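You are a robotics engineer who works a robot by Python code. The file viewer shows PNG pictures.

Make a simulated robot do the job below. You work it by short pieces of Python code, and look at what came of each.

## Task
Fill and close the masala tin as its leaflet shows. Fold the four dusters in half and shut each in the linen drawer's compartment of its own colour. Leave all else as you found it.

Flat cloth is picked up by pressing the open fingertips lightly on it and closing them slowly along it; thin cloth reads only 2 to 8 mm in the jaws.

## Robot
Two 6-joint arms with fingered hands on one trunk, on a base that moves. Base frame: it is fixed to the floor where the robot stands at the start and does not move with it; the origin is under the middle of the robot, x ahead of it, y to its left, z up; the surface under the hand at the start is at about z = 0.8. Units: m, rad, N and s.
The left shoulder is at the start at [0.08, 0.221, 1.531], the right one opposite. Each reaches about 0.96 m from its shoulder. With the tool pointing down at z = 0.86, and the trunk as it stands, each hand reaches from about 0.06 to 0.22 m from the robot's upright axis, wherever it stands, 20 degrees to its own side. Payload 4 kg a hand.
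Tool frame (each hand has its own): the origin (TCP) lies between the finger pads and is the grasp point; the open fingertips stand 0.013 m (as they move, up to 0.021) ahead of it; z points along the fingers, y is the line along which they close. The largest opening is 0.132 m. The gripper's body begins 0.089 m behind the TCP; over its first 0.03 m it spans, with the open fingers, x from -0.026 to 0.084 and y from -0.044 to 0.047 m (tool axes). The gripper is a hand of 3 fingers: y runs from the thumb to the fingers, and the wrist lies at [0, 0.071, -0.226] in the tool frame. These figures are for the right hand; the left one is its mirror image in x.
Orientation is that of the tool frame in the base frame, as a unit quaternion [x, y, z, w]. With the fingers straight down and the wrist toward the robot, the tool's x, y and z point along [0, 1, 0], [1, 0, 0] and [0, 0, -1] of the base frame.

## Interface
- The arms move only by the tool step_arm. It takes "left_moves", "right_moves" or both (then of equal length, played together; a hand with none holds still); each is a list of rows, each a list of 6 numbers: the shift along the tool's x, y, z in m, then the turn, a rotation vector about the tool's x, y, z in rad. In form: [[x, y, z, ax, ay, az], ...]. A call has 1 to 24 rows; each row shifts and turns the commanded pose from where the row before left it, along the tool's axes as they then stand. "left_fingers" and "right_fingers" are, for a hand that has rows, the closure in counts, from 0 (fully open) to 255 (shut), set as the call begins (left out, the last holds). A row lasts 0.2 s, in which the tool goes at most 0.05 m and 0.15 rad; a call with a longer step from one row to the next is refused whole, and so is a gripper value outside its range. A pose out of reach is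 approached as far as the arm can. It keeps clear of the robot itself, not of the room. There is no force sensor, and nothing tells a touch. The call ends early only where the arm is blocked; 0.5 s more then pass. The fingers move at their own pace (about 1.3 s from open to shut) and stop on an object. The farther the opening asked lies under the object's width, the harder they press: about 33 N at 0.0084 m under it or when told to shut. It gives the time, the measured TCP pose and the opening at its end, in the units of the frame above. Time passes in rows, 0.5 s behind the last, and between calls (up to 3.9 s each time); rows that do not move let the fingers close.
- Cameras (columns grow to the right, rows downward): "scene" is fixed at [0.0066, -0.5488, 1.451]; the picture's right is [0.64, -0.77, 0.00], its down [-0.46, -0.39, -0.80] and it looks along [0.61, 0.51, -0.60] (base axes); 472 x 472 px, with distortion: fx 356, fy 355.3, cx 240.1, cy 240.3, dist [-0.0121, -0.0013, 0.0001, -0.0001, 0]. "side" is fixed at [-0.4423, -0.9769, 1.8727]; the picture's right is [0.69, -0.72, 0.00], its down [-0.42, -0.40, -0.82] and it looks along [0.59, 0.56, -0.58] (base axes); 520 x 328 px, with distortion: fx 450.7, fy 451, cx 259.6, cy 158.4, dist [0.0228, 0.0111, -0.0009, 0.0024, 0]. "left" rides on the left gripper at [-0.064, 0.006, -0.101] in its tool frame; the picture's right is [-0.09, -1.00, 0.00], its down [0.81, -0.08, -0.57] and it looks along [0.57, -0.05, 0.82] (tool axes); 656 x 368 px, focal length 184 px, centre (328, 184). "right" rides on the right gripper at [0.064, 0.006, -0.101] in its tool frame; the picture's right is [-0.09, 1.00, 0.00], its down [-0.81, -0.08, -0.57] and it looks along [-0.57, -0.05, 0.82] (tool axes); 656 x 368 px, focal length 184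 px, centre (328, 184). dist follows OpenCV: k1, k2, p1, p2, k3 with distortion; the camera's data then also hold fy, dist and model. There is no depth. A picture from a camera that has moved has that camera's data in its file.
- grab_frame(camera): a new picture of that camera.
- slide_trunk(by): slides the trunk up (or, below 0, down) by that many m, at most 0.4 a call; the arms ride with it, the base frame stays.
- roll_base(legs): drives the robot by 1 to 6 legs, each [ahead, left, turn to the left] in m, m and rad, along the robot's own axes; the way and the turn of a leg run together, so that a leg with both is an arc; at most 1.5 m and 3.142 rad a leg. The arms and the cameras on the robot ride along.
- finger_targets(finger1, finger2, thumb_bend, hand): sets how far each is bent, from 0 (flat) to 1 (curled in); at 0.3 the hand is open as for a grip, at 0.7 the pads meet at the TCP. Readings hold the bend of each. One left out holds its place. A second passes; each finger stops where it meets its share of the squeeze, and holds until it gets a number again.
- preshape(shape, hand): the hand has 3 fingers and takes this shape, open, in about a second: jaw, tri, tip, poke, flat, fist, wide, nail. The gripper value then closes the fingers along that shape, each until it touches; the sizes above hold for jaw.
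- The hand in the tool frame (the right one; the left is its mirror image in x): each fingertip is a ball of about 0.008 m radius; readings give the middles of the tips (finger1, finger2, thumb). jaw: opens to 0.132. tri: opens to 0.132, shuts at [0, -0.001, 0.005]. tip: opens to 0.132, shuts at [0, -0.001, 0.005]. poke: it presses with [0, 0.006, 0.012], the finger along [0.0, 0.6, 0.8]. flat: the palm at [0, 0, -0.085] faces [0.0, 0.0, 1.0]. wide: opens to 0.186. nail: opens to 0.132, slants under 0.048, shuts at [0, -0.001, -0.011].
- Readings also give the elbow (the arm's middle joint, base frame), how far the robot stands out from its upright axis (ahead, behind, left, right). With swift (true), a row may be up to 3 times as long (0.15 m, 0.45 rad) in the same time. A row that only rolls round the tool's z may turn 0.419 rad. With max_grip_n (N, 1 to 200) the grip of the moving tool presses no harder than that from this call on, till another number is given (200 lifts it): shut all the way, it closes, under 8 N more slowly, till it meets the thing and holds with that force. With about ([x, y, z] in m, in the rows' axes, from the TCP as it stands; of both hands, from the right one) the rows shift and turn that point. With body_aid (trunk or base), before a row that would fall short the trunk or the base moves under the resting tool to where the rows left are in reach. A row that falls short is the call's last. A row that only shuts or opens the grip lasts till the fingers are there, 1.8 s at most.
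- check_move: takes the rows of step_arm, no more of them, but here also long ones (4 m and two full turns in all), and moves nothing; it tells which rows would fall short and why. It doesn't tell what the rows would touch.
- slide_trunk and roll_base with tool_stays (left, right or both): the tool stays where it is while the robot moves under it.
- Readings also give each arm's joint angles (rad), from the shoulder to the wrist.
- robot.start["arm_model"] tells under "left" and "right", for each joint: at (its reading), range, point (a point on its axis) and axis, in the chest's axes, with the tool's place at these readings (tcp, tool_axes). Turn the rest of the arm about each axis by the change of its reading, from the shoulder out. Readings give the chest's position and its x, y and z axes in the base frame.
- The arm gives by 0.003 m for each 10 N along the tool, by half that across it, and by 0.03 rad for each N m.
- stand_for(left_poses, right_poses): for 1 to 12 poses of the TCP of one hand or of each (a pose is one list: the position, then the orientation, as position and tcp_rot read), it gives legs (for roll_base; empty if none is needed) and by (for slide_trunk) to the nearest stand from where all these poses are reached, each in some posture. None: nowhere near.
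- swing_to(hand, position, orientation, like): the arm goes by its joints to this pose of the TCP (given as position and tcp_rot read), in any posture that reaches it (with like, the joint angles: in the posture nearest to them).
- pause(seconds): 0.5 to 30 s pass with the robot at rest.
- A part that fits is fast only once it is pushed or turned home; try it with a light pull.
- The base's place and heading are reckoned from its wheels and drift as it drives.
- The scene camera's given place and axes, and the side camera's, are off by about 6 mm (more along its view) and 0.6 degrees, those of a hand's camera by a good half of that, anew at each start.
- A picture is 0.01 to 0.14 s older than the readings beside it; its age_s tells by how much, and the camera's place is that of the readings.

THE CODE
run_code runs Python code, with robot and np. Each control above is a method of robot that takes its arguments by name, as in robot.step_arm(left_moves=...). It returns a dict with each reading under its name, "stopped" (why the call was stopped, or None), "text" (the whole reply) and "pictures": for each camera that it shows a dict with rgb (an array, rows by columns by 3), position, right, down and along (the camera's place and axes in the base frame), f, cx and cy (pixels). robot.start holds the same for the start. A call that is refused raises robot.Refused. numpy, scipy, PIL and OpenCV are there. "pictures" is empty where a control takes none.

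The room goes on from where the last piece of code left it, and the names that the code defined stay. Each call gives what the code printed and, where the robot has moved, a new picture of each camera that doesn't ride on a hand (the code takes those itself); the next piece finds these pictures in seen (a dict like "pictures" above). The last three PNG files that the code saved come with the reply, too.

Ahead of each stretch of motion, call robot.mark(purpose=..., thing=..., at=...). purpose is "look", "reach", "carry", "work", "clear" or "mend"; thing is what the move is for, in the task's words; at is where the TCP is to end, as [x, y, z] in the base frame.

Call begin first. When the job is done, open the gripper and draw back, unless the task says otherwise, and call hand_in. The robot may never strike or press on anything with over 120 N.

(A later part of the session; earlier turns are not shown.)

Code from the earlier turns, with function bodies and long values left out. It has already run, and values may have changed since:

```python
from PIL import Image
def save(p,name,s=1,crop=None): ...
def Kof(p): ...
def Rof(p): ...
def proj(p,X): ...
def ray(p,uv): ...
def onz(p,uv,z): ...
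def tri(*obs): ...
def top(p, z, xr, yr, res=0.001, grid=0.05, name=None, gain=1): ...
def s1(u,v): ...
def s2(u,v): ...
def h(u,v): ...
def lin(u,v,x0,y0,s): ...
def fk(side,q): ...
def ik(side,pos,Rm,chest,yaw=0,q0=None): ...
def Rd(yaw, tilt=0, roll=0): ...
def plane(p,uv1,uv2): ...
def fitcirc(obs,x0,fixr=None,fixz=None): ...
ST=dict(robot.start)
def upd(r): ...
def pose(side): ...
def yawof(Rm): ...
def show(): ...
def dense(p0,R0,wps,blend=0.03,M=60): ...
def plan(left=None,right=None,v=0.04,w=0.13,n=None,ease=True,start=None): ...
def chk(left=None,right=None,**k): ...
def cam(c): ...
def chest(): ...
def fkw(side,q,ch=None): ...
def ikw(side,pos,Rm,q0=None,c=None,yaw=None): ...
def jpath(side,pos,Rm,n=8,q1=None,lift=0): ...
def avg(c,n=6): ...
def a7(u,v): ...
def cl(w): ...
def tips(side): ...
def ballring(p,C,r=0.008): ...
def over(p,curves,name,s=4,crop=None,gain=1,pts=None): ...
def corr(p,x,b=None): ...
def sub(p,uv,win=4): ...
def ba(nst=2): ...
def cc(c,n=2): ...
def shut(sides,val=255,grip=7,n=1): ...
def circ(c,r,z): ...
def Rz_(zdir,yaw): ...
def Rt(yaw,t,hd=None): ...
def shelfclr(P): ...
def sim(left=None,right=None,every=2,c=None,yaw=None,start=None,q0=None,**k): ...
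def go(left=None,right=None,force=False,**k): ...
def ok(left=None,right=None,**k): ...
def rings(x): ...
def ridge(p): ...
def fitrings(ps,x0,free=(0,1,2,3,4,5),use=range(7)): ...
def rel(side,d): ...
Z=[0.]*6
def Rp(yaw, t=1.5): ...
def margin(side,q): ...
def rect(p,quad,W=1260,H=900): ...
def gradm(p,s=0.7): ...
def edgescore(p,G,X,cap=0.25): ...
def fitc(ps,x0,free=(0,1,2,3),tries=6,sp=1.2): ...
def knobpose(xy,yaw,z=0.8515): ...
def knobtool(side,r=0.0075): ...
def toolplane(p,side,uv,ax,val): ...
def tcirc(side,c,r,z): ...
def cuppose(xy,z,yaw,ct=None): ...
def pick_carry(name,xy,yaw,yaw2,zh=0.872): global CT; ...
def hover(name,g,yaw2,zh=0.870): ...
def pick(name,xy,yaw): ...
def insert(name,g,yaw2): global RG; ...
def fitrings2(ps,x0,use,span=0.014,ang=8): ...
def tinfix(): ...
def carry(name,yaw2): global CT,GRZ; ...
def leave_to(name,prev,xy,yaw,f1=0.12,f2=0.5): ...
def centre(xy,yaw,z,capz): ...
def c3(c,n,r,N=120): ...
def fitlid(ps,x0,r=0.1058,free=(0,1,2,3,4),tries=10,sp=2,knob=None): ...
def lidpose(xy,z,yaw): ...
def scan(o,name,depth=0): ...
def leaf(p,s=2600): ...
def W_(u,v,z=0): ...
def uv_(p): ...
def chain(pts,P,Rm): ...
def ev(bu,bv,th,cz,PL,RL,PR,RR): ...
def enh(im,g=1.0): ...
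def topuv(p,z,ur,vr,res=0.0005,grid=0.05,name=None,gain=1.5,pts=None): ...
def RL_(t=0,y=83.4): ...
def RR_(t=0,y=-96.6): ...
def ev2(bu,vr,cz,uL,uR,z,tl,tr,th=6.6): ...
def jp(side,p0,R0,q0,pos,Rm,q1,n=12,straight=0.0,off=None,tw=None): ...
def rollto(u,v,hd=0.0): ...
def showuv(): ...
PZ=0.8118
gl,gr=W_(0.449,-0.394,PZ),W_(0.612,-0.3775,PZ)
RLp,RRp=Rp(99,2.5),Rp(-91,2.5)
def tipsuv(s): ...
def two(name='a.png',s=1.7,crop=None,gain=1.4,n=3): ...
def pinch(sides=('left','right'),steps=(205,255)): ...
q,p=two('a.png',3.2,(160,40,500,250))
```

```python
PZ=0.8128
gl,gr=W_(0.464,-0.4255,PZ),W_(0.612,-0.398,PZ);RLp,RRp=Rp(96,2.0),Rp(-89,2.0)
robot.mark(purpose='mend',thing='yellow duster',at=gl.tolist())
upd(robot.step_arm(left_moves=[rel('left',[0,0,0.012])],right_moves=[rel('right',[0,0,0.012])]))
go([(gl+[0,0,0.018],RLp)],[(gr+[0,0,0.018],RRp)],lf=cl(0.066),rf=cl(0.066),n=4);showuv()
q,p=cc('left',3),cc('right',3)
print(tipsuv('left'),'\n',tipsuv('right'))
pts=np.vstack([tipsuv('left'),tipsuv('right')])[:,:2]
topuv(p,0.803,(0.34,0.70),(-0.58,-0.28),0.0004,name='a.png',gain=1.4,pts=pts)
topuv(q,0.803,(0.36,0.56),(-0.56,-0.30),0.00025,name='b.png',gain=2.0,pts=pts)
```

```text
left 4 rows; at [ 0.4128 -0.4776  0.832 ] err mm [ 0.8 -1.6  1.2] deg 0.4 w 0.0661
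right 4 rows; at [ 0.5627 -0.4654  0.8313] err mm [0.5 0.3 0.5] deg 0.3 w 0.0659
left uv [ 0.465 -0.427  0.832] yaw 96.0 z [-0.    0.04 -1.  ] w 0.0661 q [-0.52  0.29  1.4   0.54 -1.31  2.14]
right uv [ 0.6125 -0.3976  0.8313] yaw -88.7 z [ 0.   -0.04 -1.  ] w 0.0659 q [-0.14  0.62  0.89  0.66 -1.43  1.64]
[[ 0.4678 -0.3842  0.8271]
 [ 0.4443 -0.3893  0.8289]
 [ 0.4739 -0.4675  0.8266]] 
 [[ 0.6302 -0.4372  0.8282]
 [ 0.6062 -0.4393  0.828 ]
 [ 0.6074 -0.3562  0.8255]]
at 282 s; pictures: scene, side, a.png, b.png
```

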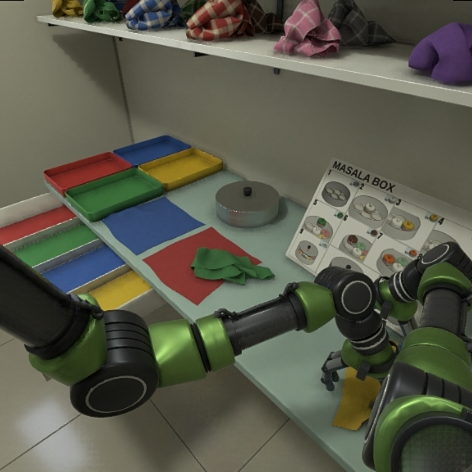

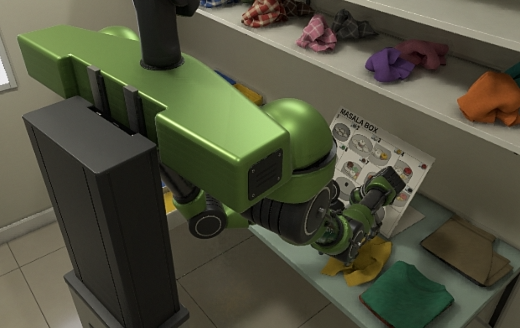

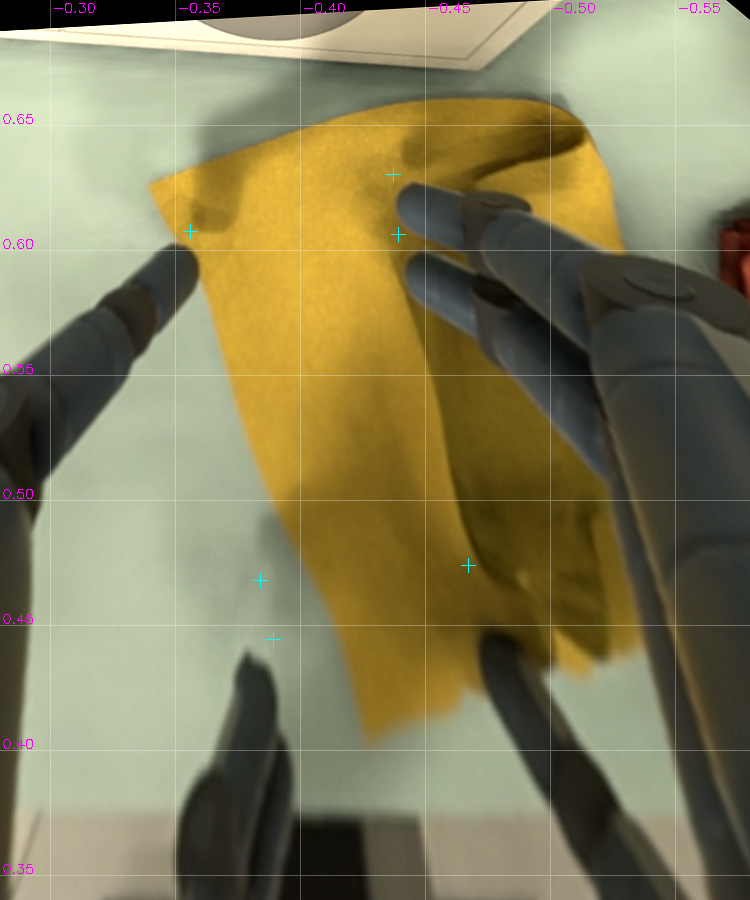

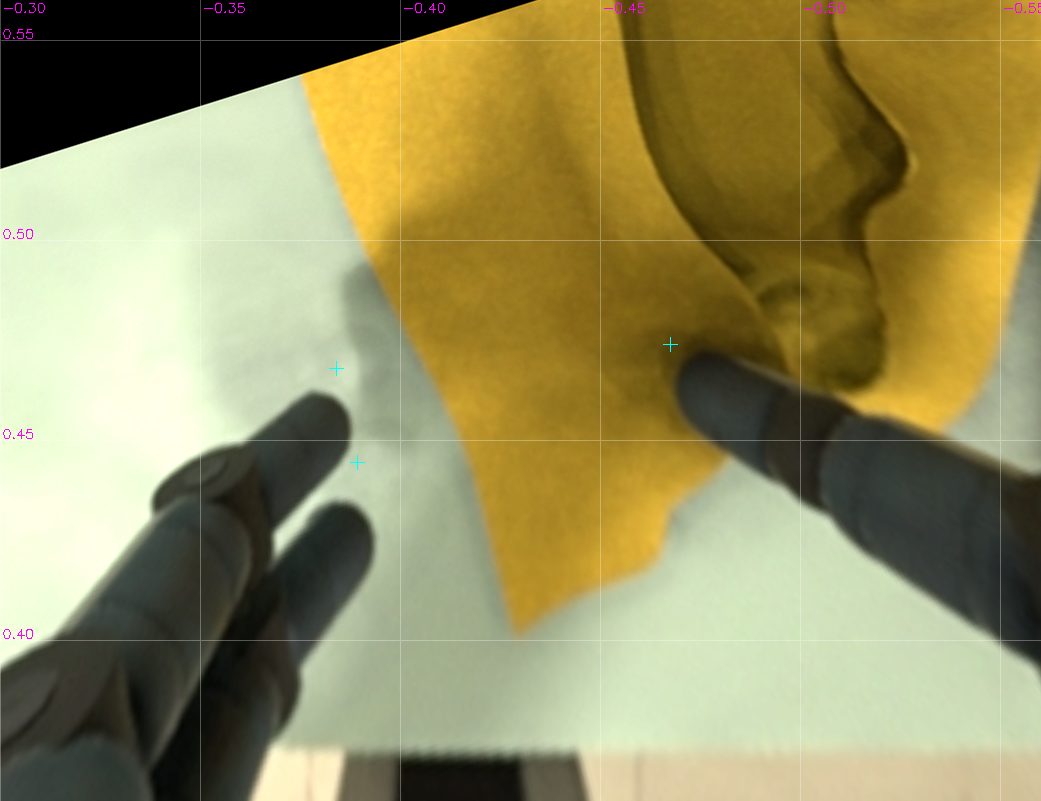

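```python
RRp=Rp(-76,1.2);gr=W_(0.6155,-0.399,0.8126)
robot.mark(purpose='reach',thing='yellow duster',at=gr.tolist())
go(None,[(gr+[0,0,0.012],RRp),(gr,RRp)],rf=cl(0.064),n=4)
print(tipsuv('right'))
ims=[over(cc('right',2),[],None,2.6,(170,50,490,230),1.3)]
for w in (0.046,0.028):
    upd(robot.step_arm(right_moves=[Z],right_fingers=cl(w)));print(ST['time'],ST['right_width'],pose('right')[0][2],tipsuv('right').round(4).tolist())
    ims.append(over(cc('right',2),[],None,2.6,(170,50,490,230),1.3))
Image.fromarray(np.vstack(ims)).save('a.png')
```

```text
right 4 rows; at [ 0.5653 -0.4665  0.8152] err mm [-0.3  0.6  2.6] deg 0.2 w 0.0653
[[ 0.6412 -0.4331  0.8114]
 [ 0.6178 -0.4405  0.8108]
 [ 0.601  -0.3591  0.8101]]
284.0 0.0546 0.8154 [[0.639, -0.4278, 0.81], [0.6162, -0.4333, 0.8107], [0.6023, -0.363, 0.8103]]
286.6 0.0302 0.8148 [[0.6358, -0.4176, 0.8101], [0.6135, -0.4247, 0.8103], [0.6085, -0.3782, 0.8108]]
at 287 s; pictures: scene, side, a.png
```

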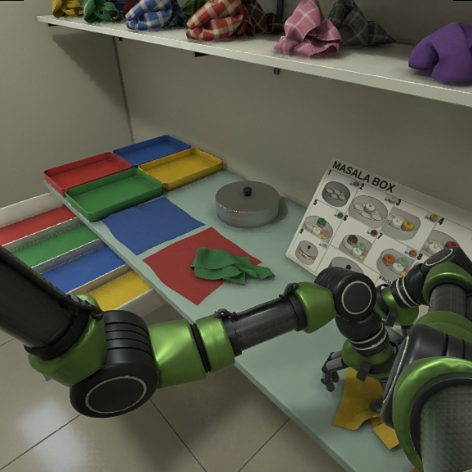

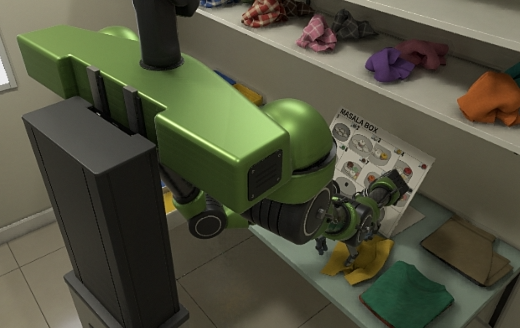

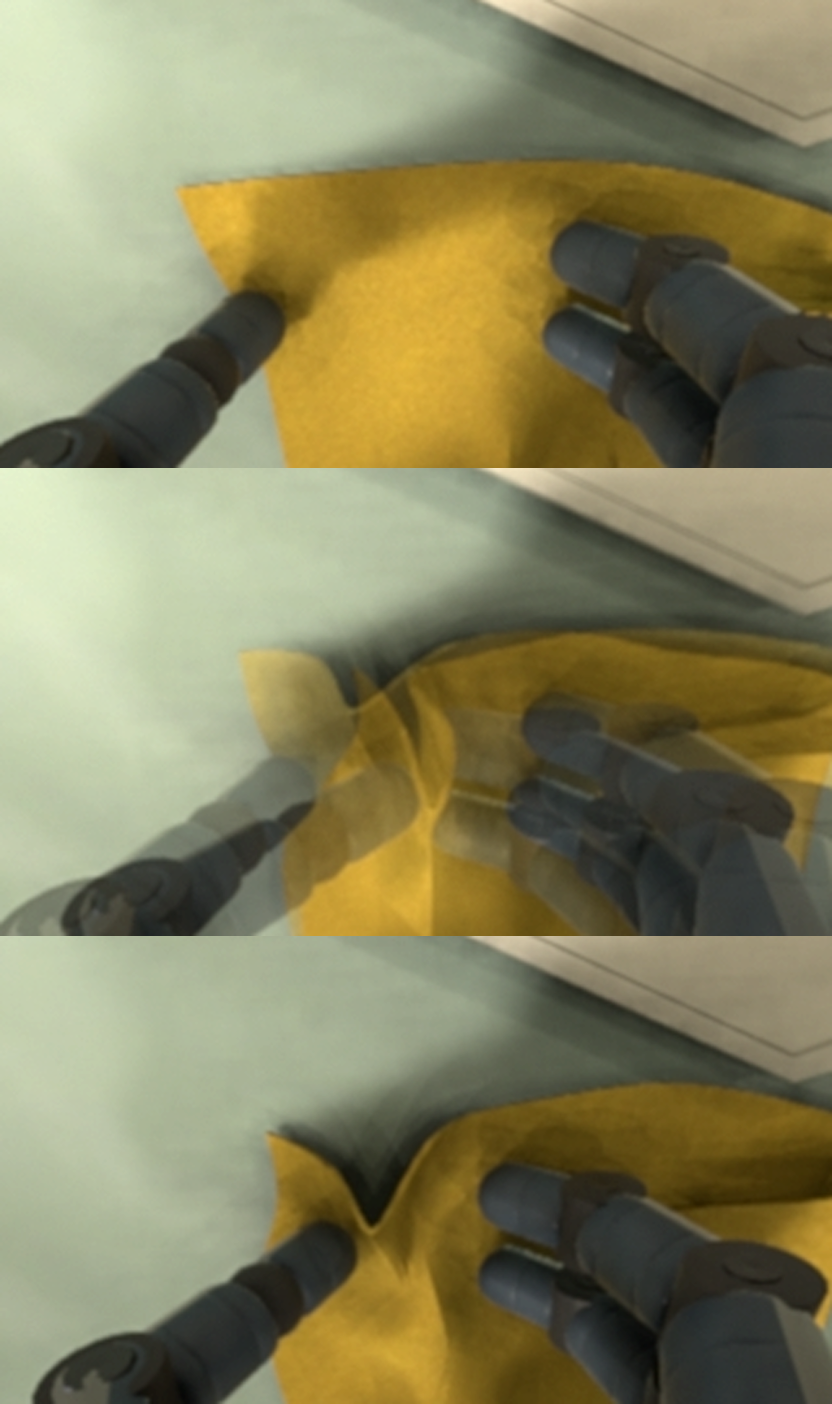

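```python
upd(robot.step_arm(right_moves=[Z],right_fingers=255));print(ST['time'],ST['right_width'],pose('right')[0][2],ST['right_fingertips'])
p=cc('right',1);p=cc('right',2);q=cc('left',2)
Image.fromarray(np.vstack([over(q,[],None,2.6,(130,0,530,230),1.6),over(p,[],None,2.6,(130,30,530,260),1.3)])).save('a.png')
topuv(q,0.803,(0.36,0.56),(-0.56,-0.30),0.00025,name='b.png',gain=2.0)
Image.fromarray(np.hstack([enh(over(cc('scene',4),[],None,8,(310,330,400,440),1.7)),enh(over(cc('side',4),[],None,8,(300,200,395,310),1.7))])).save('c.png')
```

```text
287.4 0.0165 0.8164 [[0.0121, 0.0142, 0.0043], [-0.0118, 0.0131, 0.0053], [0.0001, -0.0208, 0.004]]
at 287 s; pictures: scene, side, a.png, b.png, c.png
```

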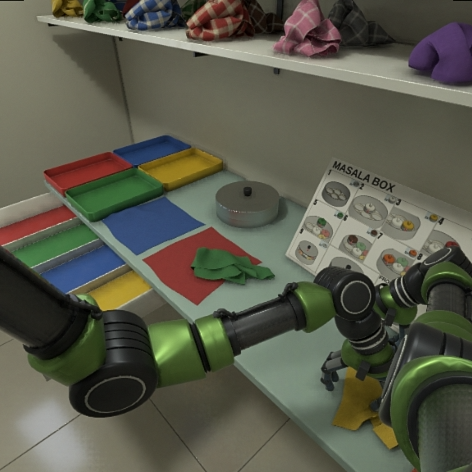

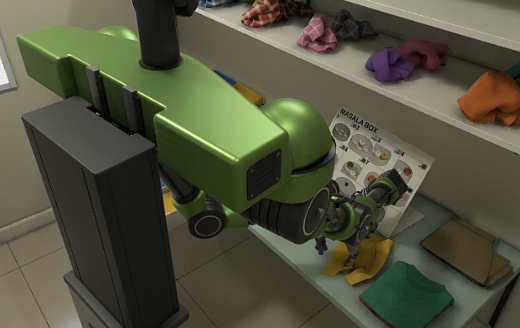

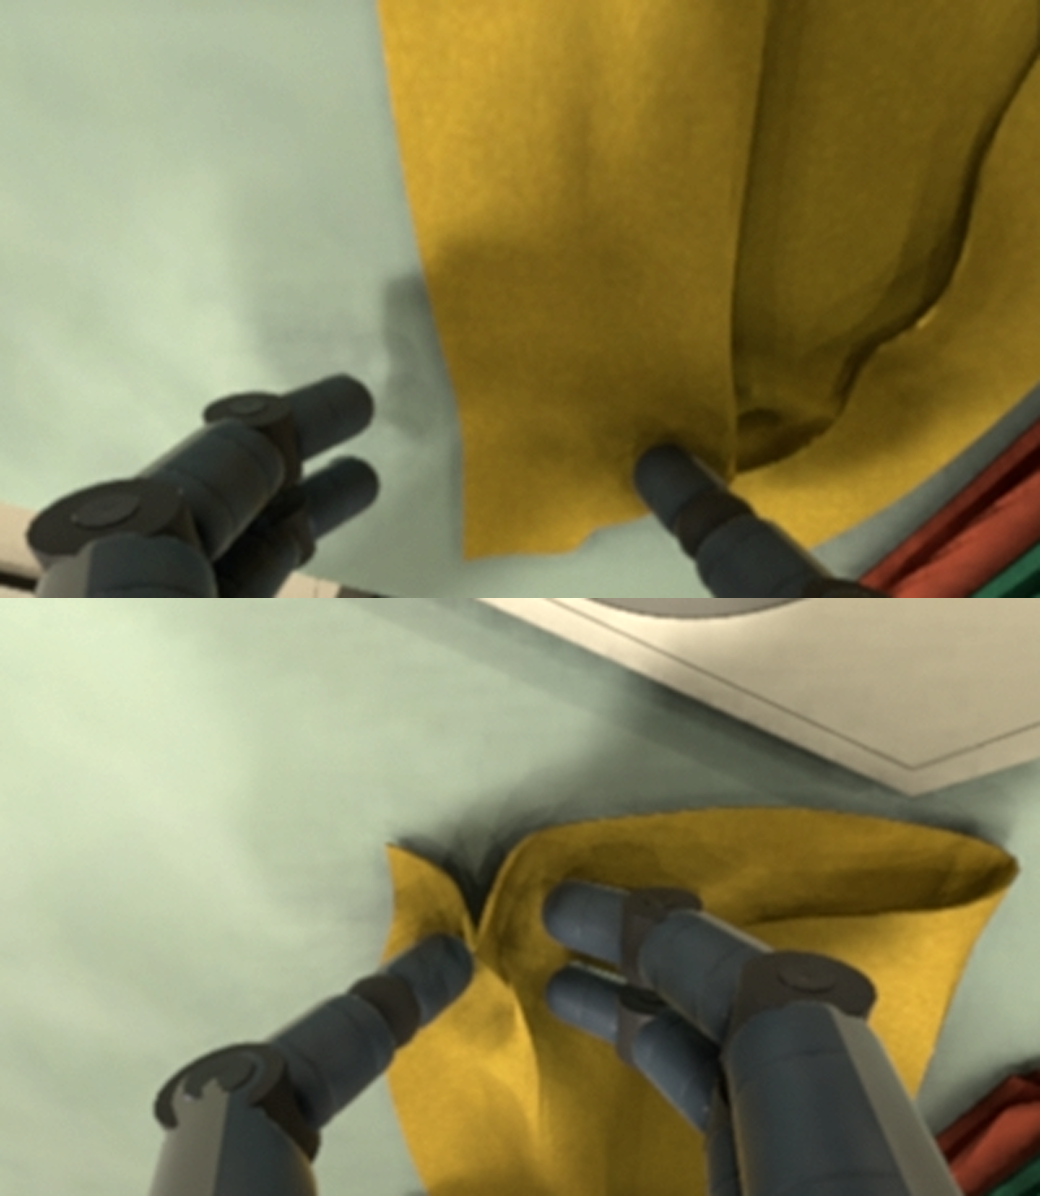

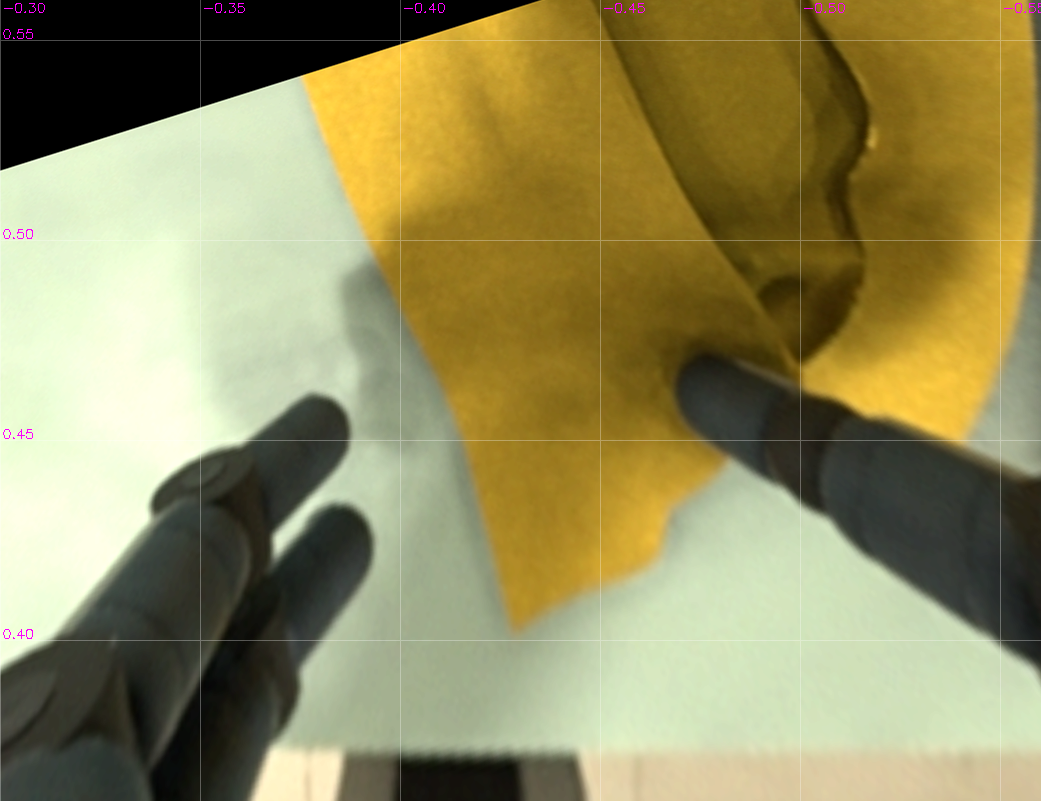

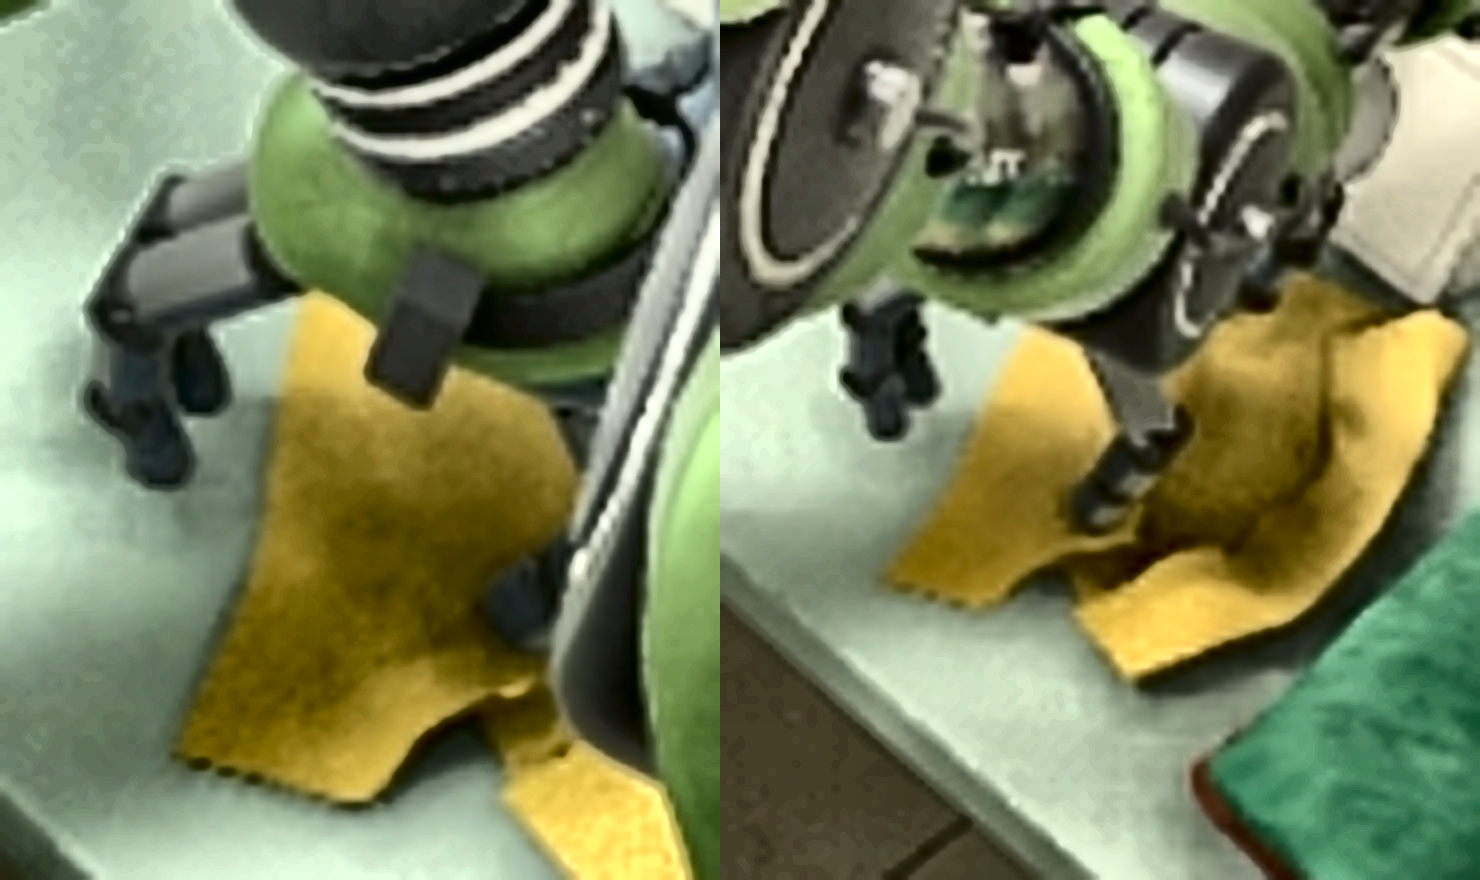

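```python
def fingpose(side,fc,yaw,lean,z=0.8085,half=0.0405):
    # pose that puts the middle of the two finger tips at fc (u,v), their centres at height z
    Rm=Rp(yaw,lean);return W_(fc[0],fc[1],z)-Rm@np.array([0,half,0.005]),Rm
A1=fingpose('left',(0.441,-0.426),104,-8,0.822);A2=fingpose('left',(0.441,-0.426),104,-8,0.8088);A3=fingpose('left',(0.438,-0.383),97,-8,0.8088)
Rm=Rp(97,1.2);A4=(W_(0.438,-0.383,0.8126)-0.0405*np.r_[Rm[:2,1],0],Rm)
print([uv_(x[0]) for x in (A1,A2,A3,A4)])
robot.mark(purpose='mend',thing='yellow duster',at=A4[0].tolist())
go([A1,A2],None,n=4,quiet=True);print(tipsuv('left'))
e=pose('left')[0]-A2[0];e[:2]=0
go([(A3[0]+e,A3[1]),(A4[0]+e,A4[1])],None,n=7);print(tipsuv('left'),ST['right_width'],ST['right_fingertips'])
p=cc('right',2);q=cc('left',2)
Image.fromarray(np.vstack([over(q,[],None,2.6,(130,0,530,230),1.6),over(p,[],None,2.6,(130,30,530,260),1.3)])).save('a.png')
```

```text
[array([ 0.4549, -0.4629,  0.8326]), array([ 0.4549, -0.4629,  0.8194]), array([ 0.4473, -0.4213,  0.8194]), array([ 0.4475, -0.4224,  0.8126])]
[[ 0.4511 -0.4225  0.8091]
 [ 0.429  -0.4309  0.8091]
 [ 0.4691 -0.5032  0.8221]]
left 7 rows; at [ 0.3973 -0.4711  0.8143] err mm [ 1.3 -0.1  1.3] deg 0.4 w 0.0671
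[[ 0.4501 -0.3767  0.8093]
 [ 0.4272 -0.3838  0.8087]
 [ 0.4584 -0.4628  0.8099]] 0.0068 [[0.0116, 0.0012, 0.0042], [-0.0118, -0.0016, 0.0023], [0.0001, -0.0134, 0.0019]]
at 291 s; pictures: scene, side, a.png
```

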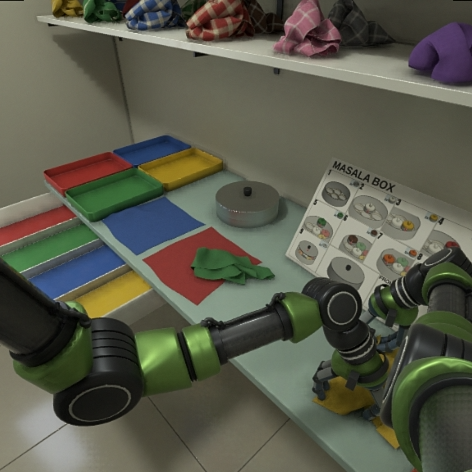

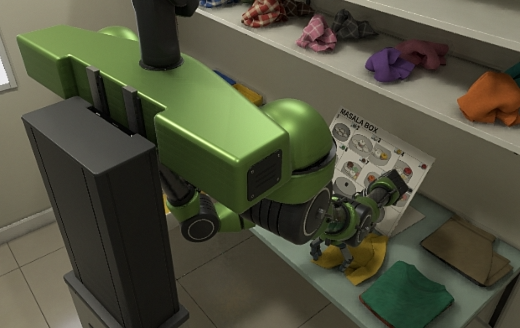

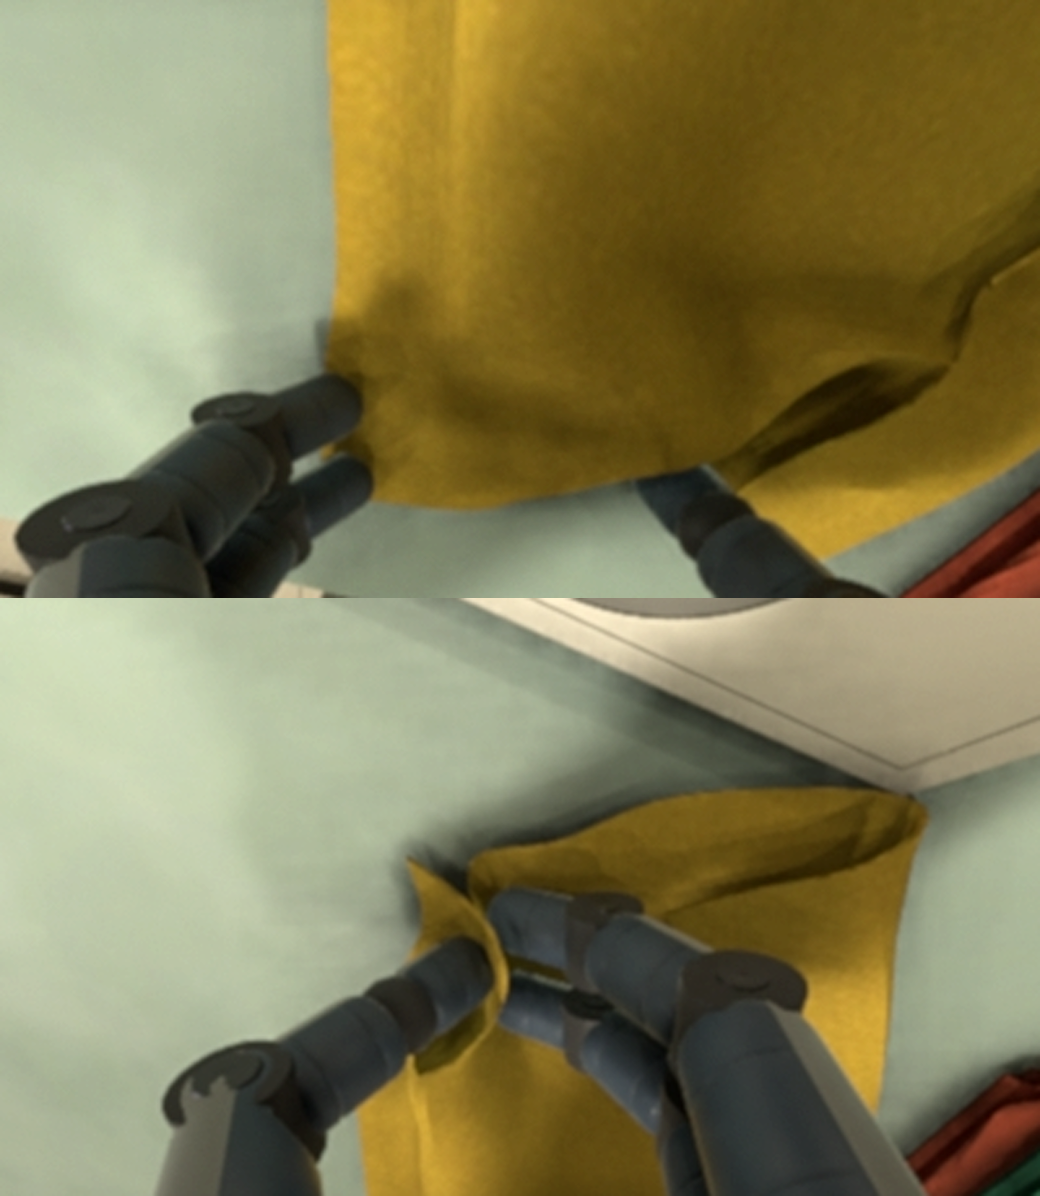

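```python
robot.mark(purpose='reach',thing='yellow duster',at=pose('left')[0].tolist())
upd(robot.step_arm(left_moves=[Z]*7,left_fingers=255));print(ST['time'],ST['left_width'],pose('left')[0][2],ST['left_fingertips'],ST['right_width'])
q=cc('left',1);q=cc('left',2);p=cc('right',2)
Image.fromarray(np.vstack([over(q,[],None,2.6,(130,0,530,230),1.6),over(p,[],None,2.6,(130,30,530,260),1.3)])).save('a.png')
Image.fromarray(np.hstack([enh(over(cc('scene',2),[],None,8,(295,330,385,440),1.7)),enh(over(cc('side',2),[],None,8,(300,200,395,310),1.7))])).save('c.png')
```

```text
292.4 0.0159 0.8148 [[-0.0122, 0.0113, 0.0031], [0.0119, 0.0106, 0.0028], [-0.0006, -0.0037, -0.0016]] 0.0068
at 292 s; pictures: scene, side, a.png, c.png
```

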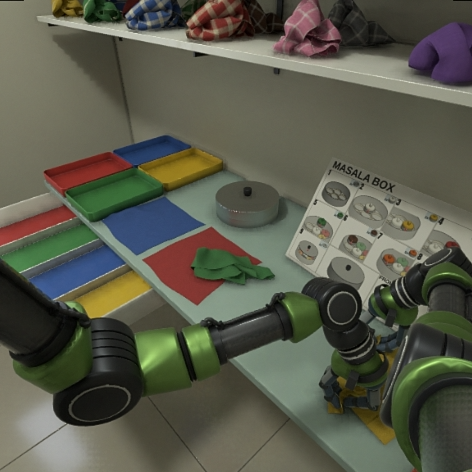

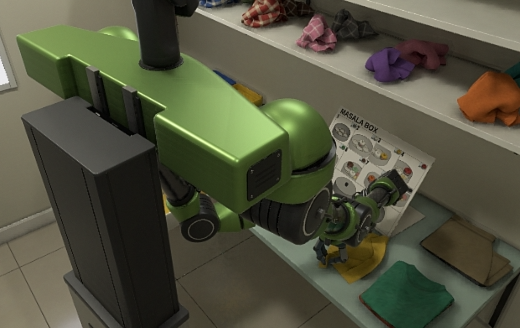

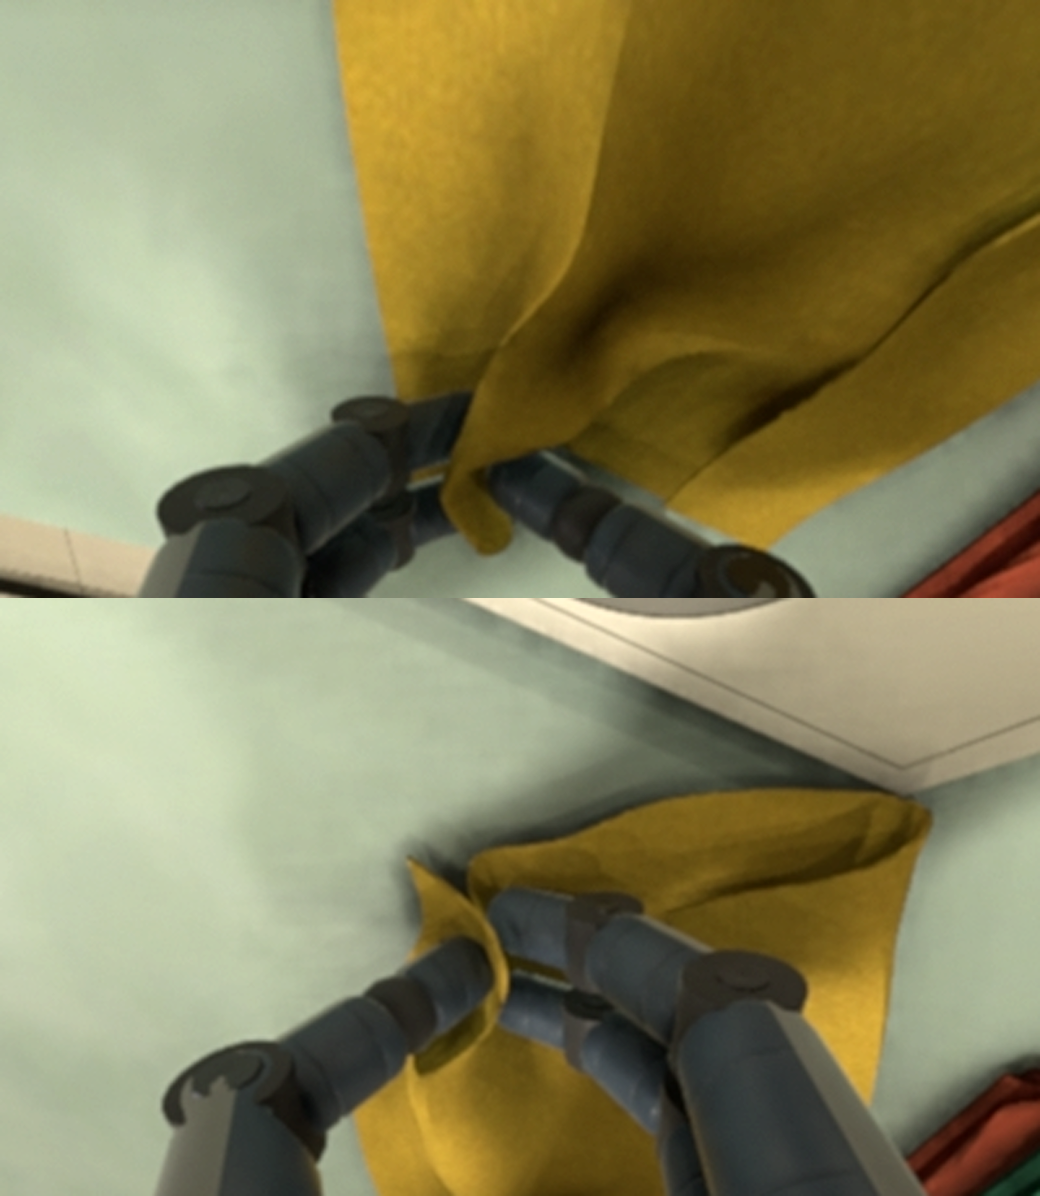

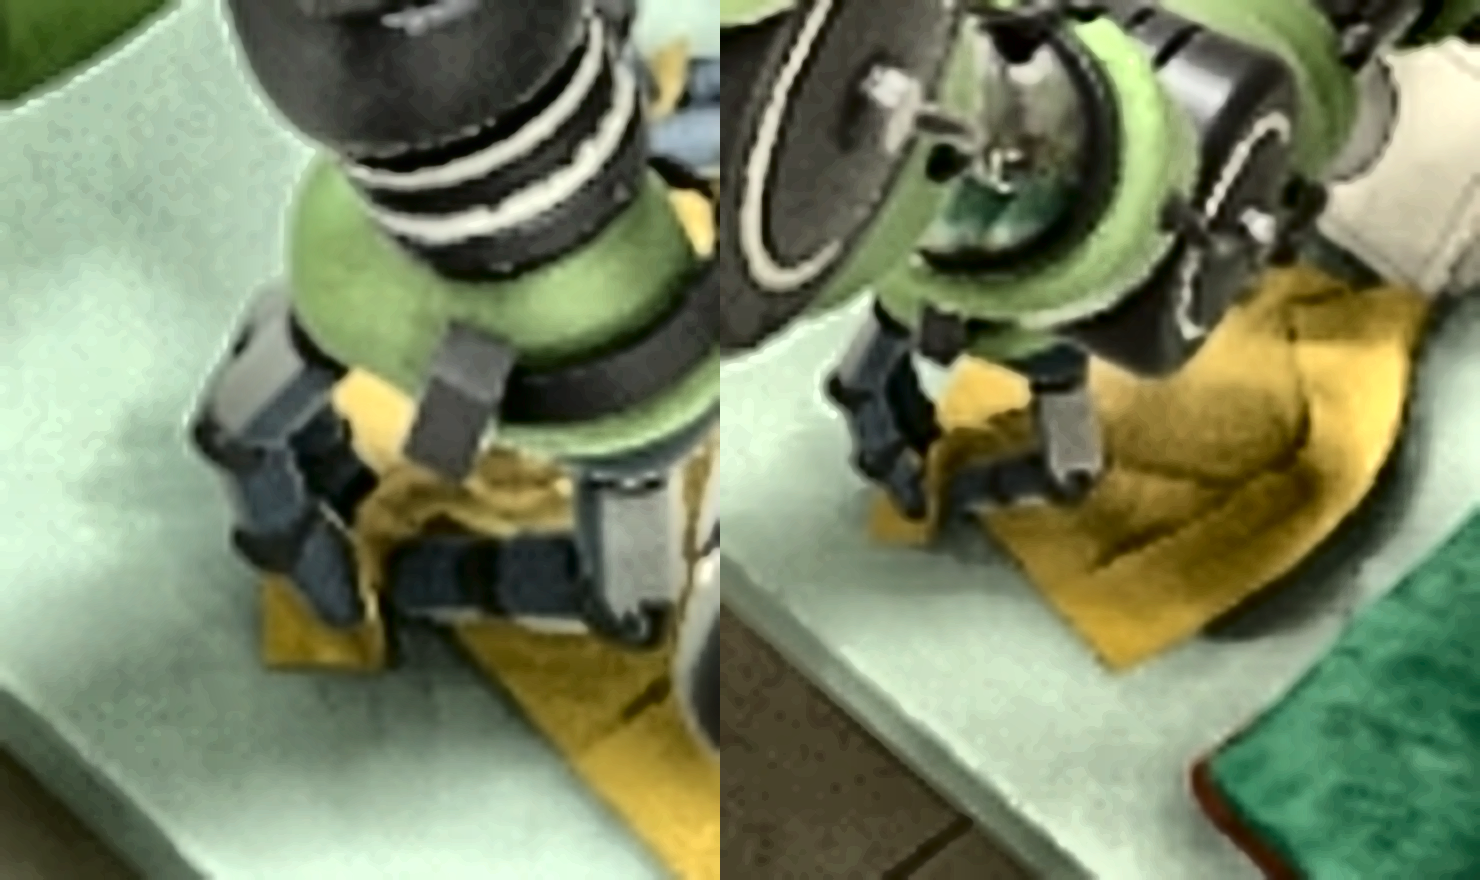

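```python
pl,pr=uv_(pose('left')[0]),uv_(pose('right')[0])
WL=[(W_(pl[0],pl[1]+0.003,0.835),None),(W_(0.435,-0.385,0.90),Rd(88)),(W_(0.42,-0.36,0.965),RL_(4,84))]
WR=[(W_(pr[0],pr[1]+0.003,0.835),None),(W_(0.608,-0.375,0.90),Rd(-88)),(W_(0.597,-0.36,0.965),RR_(6,-96))]
print(ok(WL,WR,v=0.022))
robot.mark(purpose='carry',thing='yellow duster',at=W_(0.13,0.26,0.71).tolist())
go(WL,WR,v=0.022);showuv();print(ST['left_fingertips'],ST['right_fingertips'])
q,p=two('a.png',1.7,None,1.4,2)
Image.fromarray(np.hstack([over(cc('scene',2),[],None,4,(270,230,450,450),1.7),over(cc('side',2),[],None,6.29,(290,170,400,310),1.7)[:880]])).save('c.png')
```

```text
every row is in reach
left 9 rows; at [ 0.377  -0.4058  0.9607] err mm [ 1.2  0.1 -4.3] deg 0.1 w 0.0082
right 9 rows; at [ 0.5528 -0.4258  0.9625] err mm [ 1.1  0.4 -2.5] deg 0.2 w 0.006
left uv [ 0.4211 -0.3598  0.9607] yaw 84.0 z [ 0.07 -0.01 -1.  ] w 0.0082 q [-0.39  0.19  1.92  0.66 -1.77  2.07]
right uv [ 0.5981 -0.3594  0.9625] yaw -96.0 z [ 0.1  -0.01 -0.99] w 0.006 q [-0.22  0.52  1.43  0.62 -1.58  1.99]
[[-0.0118, 0.01, 0.003], [0.0116, 0.0078, 0.0024], [-0.0001, -0.0017, -0.0031]] [[0.0124, -0.0002, 0.0037], [-0.0118, -0.0016, 0.0023], [-0.0011, -0.014, 0.0014]]
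at 297 s; pictures: scene, side, a.png, c.png
```

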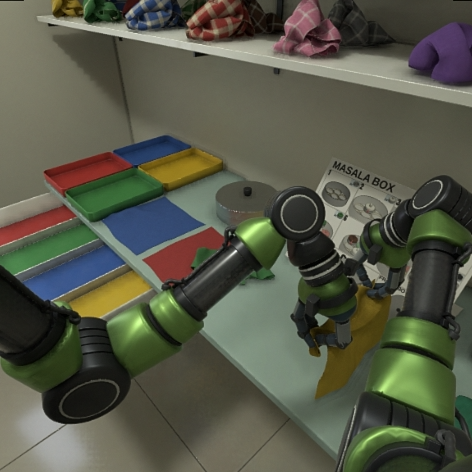

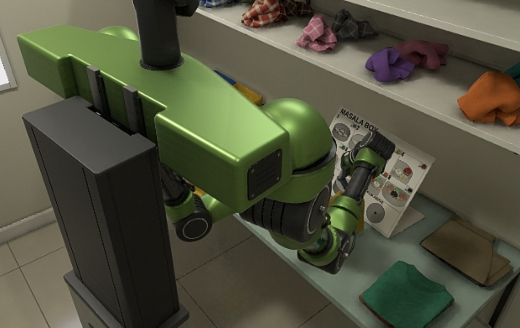

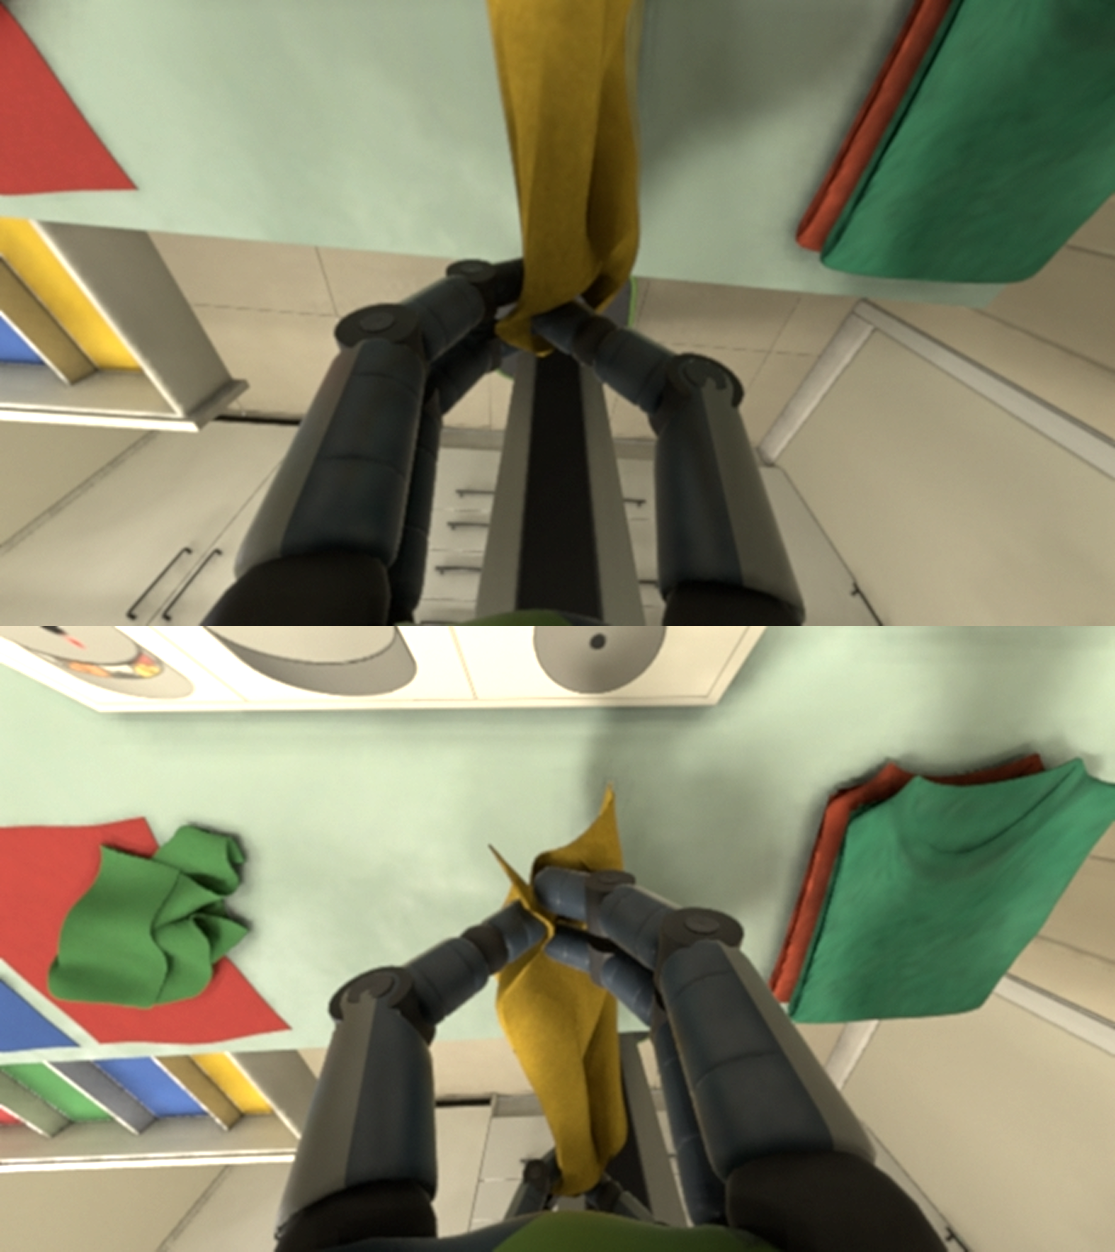

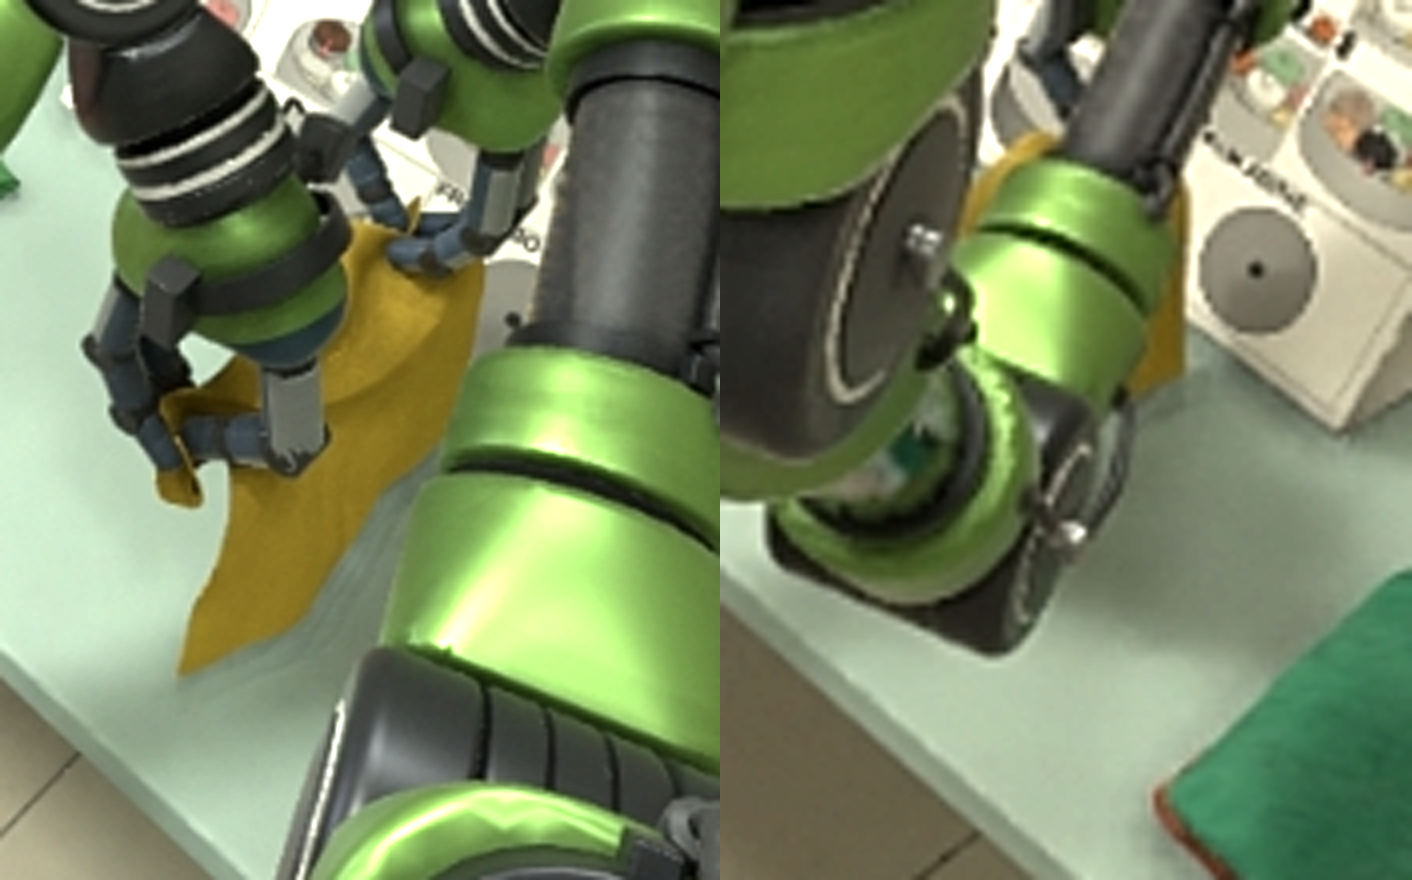

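```python
a,b=cc('scene',3),cc('side',3)
X,res=tri((p,lin(610,785-626,0,0,1.7)),(b,lin(1185-720,380,290,170,6.29)));print('far bottom',uv_(X),res)
for z in (0.80,0.81,0.82): print('near bottom',uv_(onz(a,lin(180,675,270,230,4),z)))
X,res=tri((a,lin(180,675,270,230,4)),(q,lin(592,308,0,0,1.7)));print('near bottom',uv_(X),res)
X,res=tri((p,lin(490,845-626,0,0,1.7)),(a,lin(417,200,270,230,4)));print('far top corner',uv_(X),res)
def both(path,uL,uR,tl=0,tr=0,lean=0):
    return [(W_(uL,v,z),RL_(tl)) for v,z in path],[(W_(uR,v,z),RR_(tr)) for v,z in path]
WL,WR=both([(-0.385,0.982),(-0.46,0.985),(-0.487,0.972),(-0.47,0.945),(-0.36,0.84),(-0.335,0.824),(-0.322,0.8165)],0.425,0.602,3,3)
sim(WL,WR,every=4,v=0.025);print(ok(WL,WR,v=0.025))
```

```text
far bottom [ 0.6311 -0.3996  0.8129] [array([ 1.8, -1.6]), array([-0.9, -0.1])]
near bottom [ 0.4183 -0.3764  0.8   ]
near bottom [ 0.4128 -0.379   0.81  ]
near bottom [ 0.4074 -0.3815  0.82  ]
near bottom [ 0.3759 -0.3935  0.8765] [array([-1.5, -0.7]), array([ 2.2, -0.6])]
far top corner [ 0.6241 -0.3403  0.9586] [array([ 6.5, -1.7]), array([-1.6, -1.1])]
l 0 [ 0.377 -0.406  0.961] q [-0.38  0.19  1.91  0.67 -1.77  2.06] e 0.000 wr [ 0.37 -0.33  1.19] el [ 0.08 -0.22  1.05] shelf 0.253
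l 4 [ 0.372 -0.479  0.984] q [-0.54  0.29  1.84  0.63 -1.74  2.19] e 0.000 wr [ 0.37 -0.41  1.21] el [ 0.1  -0.25  1.06] shelf 0.236
l 8 [ 0.369 -0.512  0.942] q [-0.6   0.29  1.72  0.59 -1.6   2.17] e 0.000 wr [ 0.36 -0.44  1.17] el [ 0.09 -0.26  1.06] shelf 0.254
l 12 [ 0.376 -0.445  0.877] q [-0.47  0.18  1.68  0.64 -1.55  1.97] e 0.000 wr [ 0.37 -0.37  1.1 ] el [ 0.07 -0.23  1.04] shelf 0.293
l 16 [ 0.384 -0.377  0.821] q [-0.31  0.11  1.59  0.68 -1.52  1.76] e 0.000 wr [ 0.38 -0.31  1.05] el [ 0.05 -0.2   1.04] shelf 0.333
l 17 [ 0.385 -0.369  0.816] q [-0.29  0.11  1.58  0.68 -1.52  1.74] e 0.000 wr [ 0.38 -0.3   1.04] el [ 0.05 -0.2   1.04] shelf 0.337
r 0 [ 0.553 -0.426  0.962] q [-0.22  0.53  1.4   0.62 -1.57  1.99] e 0.000 wr [ 0.52 -0.49  1.19] el [ 0.2  -0.57  1.1 ] shelf 0.124
r 4 [ 0.548 -0.499  0.984] q [-0.08  0.53  1.47  0.68 -1.73  1.97] e 0.000 wr [ 0.53 -0.57  1.21] el [ 0.2 -0.6  1.1] shelf 0.098
r 8 [ 0.544 -0.533  0.942] q [-0.02  0.48  1.42  0.68 -1.69  1.87] e 0.000 wr [ 0.52 -0.6   1.17] el [ 0.19 -0.61  1.09] shelf 0.137
r 12 [ 0.552 -0.465  0.877] q [-0.14  0.5   1.2   0.66 -1.46  1.83] e 0.000 wr [ 0.53 -0.53  1.1 ] el [ 0.19 -0.59  1.1 ] shelf 0.200
r 16 [ 0.56  -0.397  0.821] q [-0.26  0.6   0.87  0.67 -1.21  1.78] e 0.000 wr [ 0.54 -0.47  1.05] el [ 0.22 -0.56  1.12] shelf 0.255
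r 17 [ 0.561 -0.389  0.816] q [-0.27  0.62  0.82  0.67 -1.18  1.77] e 0.000 wr [ 0.54 -0.46  1.04] el [ 0.22 -0.55  1.12] shelf 0.259
arm-arm [0.14 0.14 0.13 0.12 0.11 0.11 0.1  0.1  0.11 0.12 0.13 0.14 0.15 0.16 0.16 0.17 0.18 0.18]
every row is in reach
at 297 s; pictures: scene, side
```

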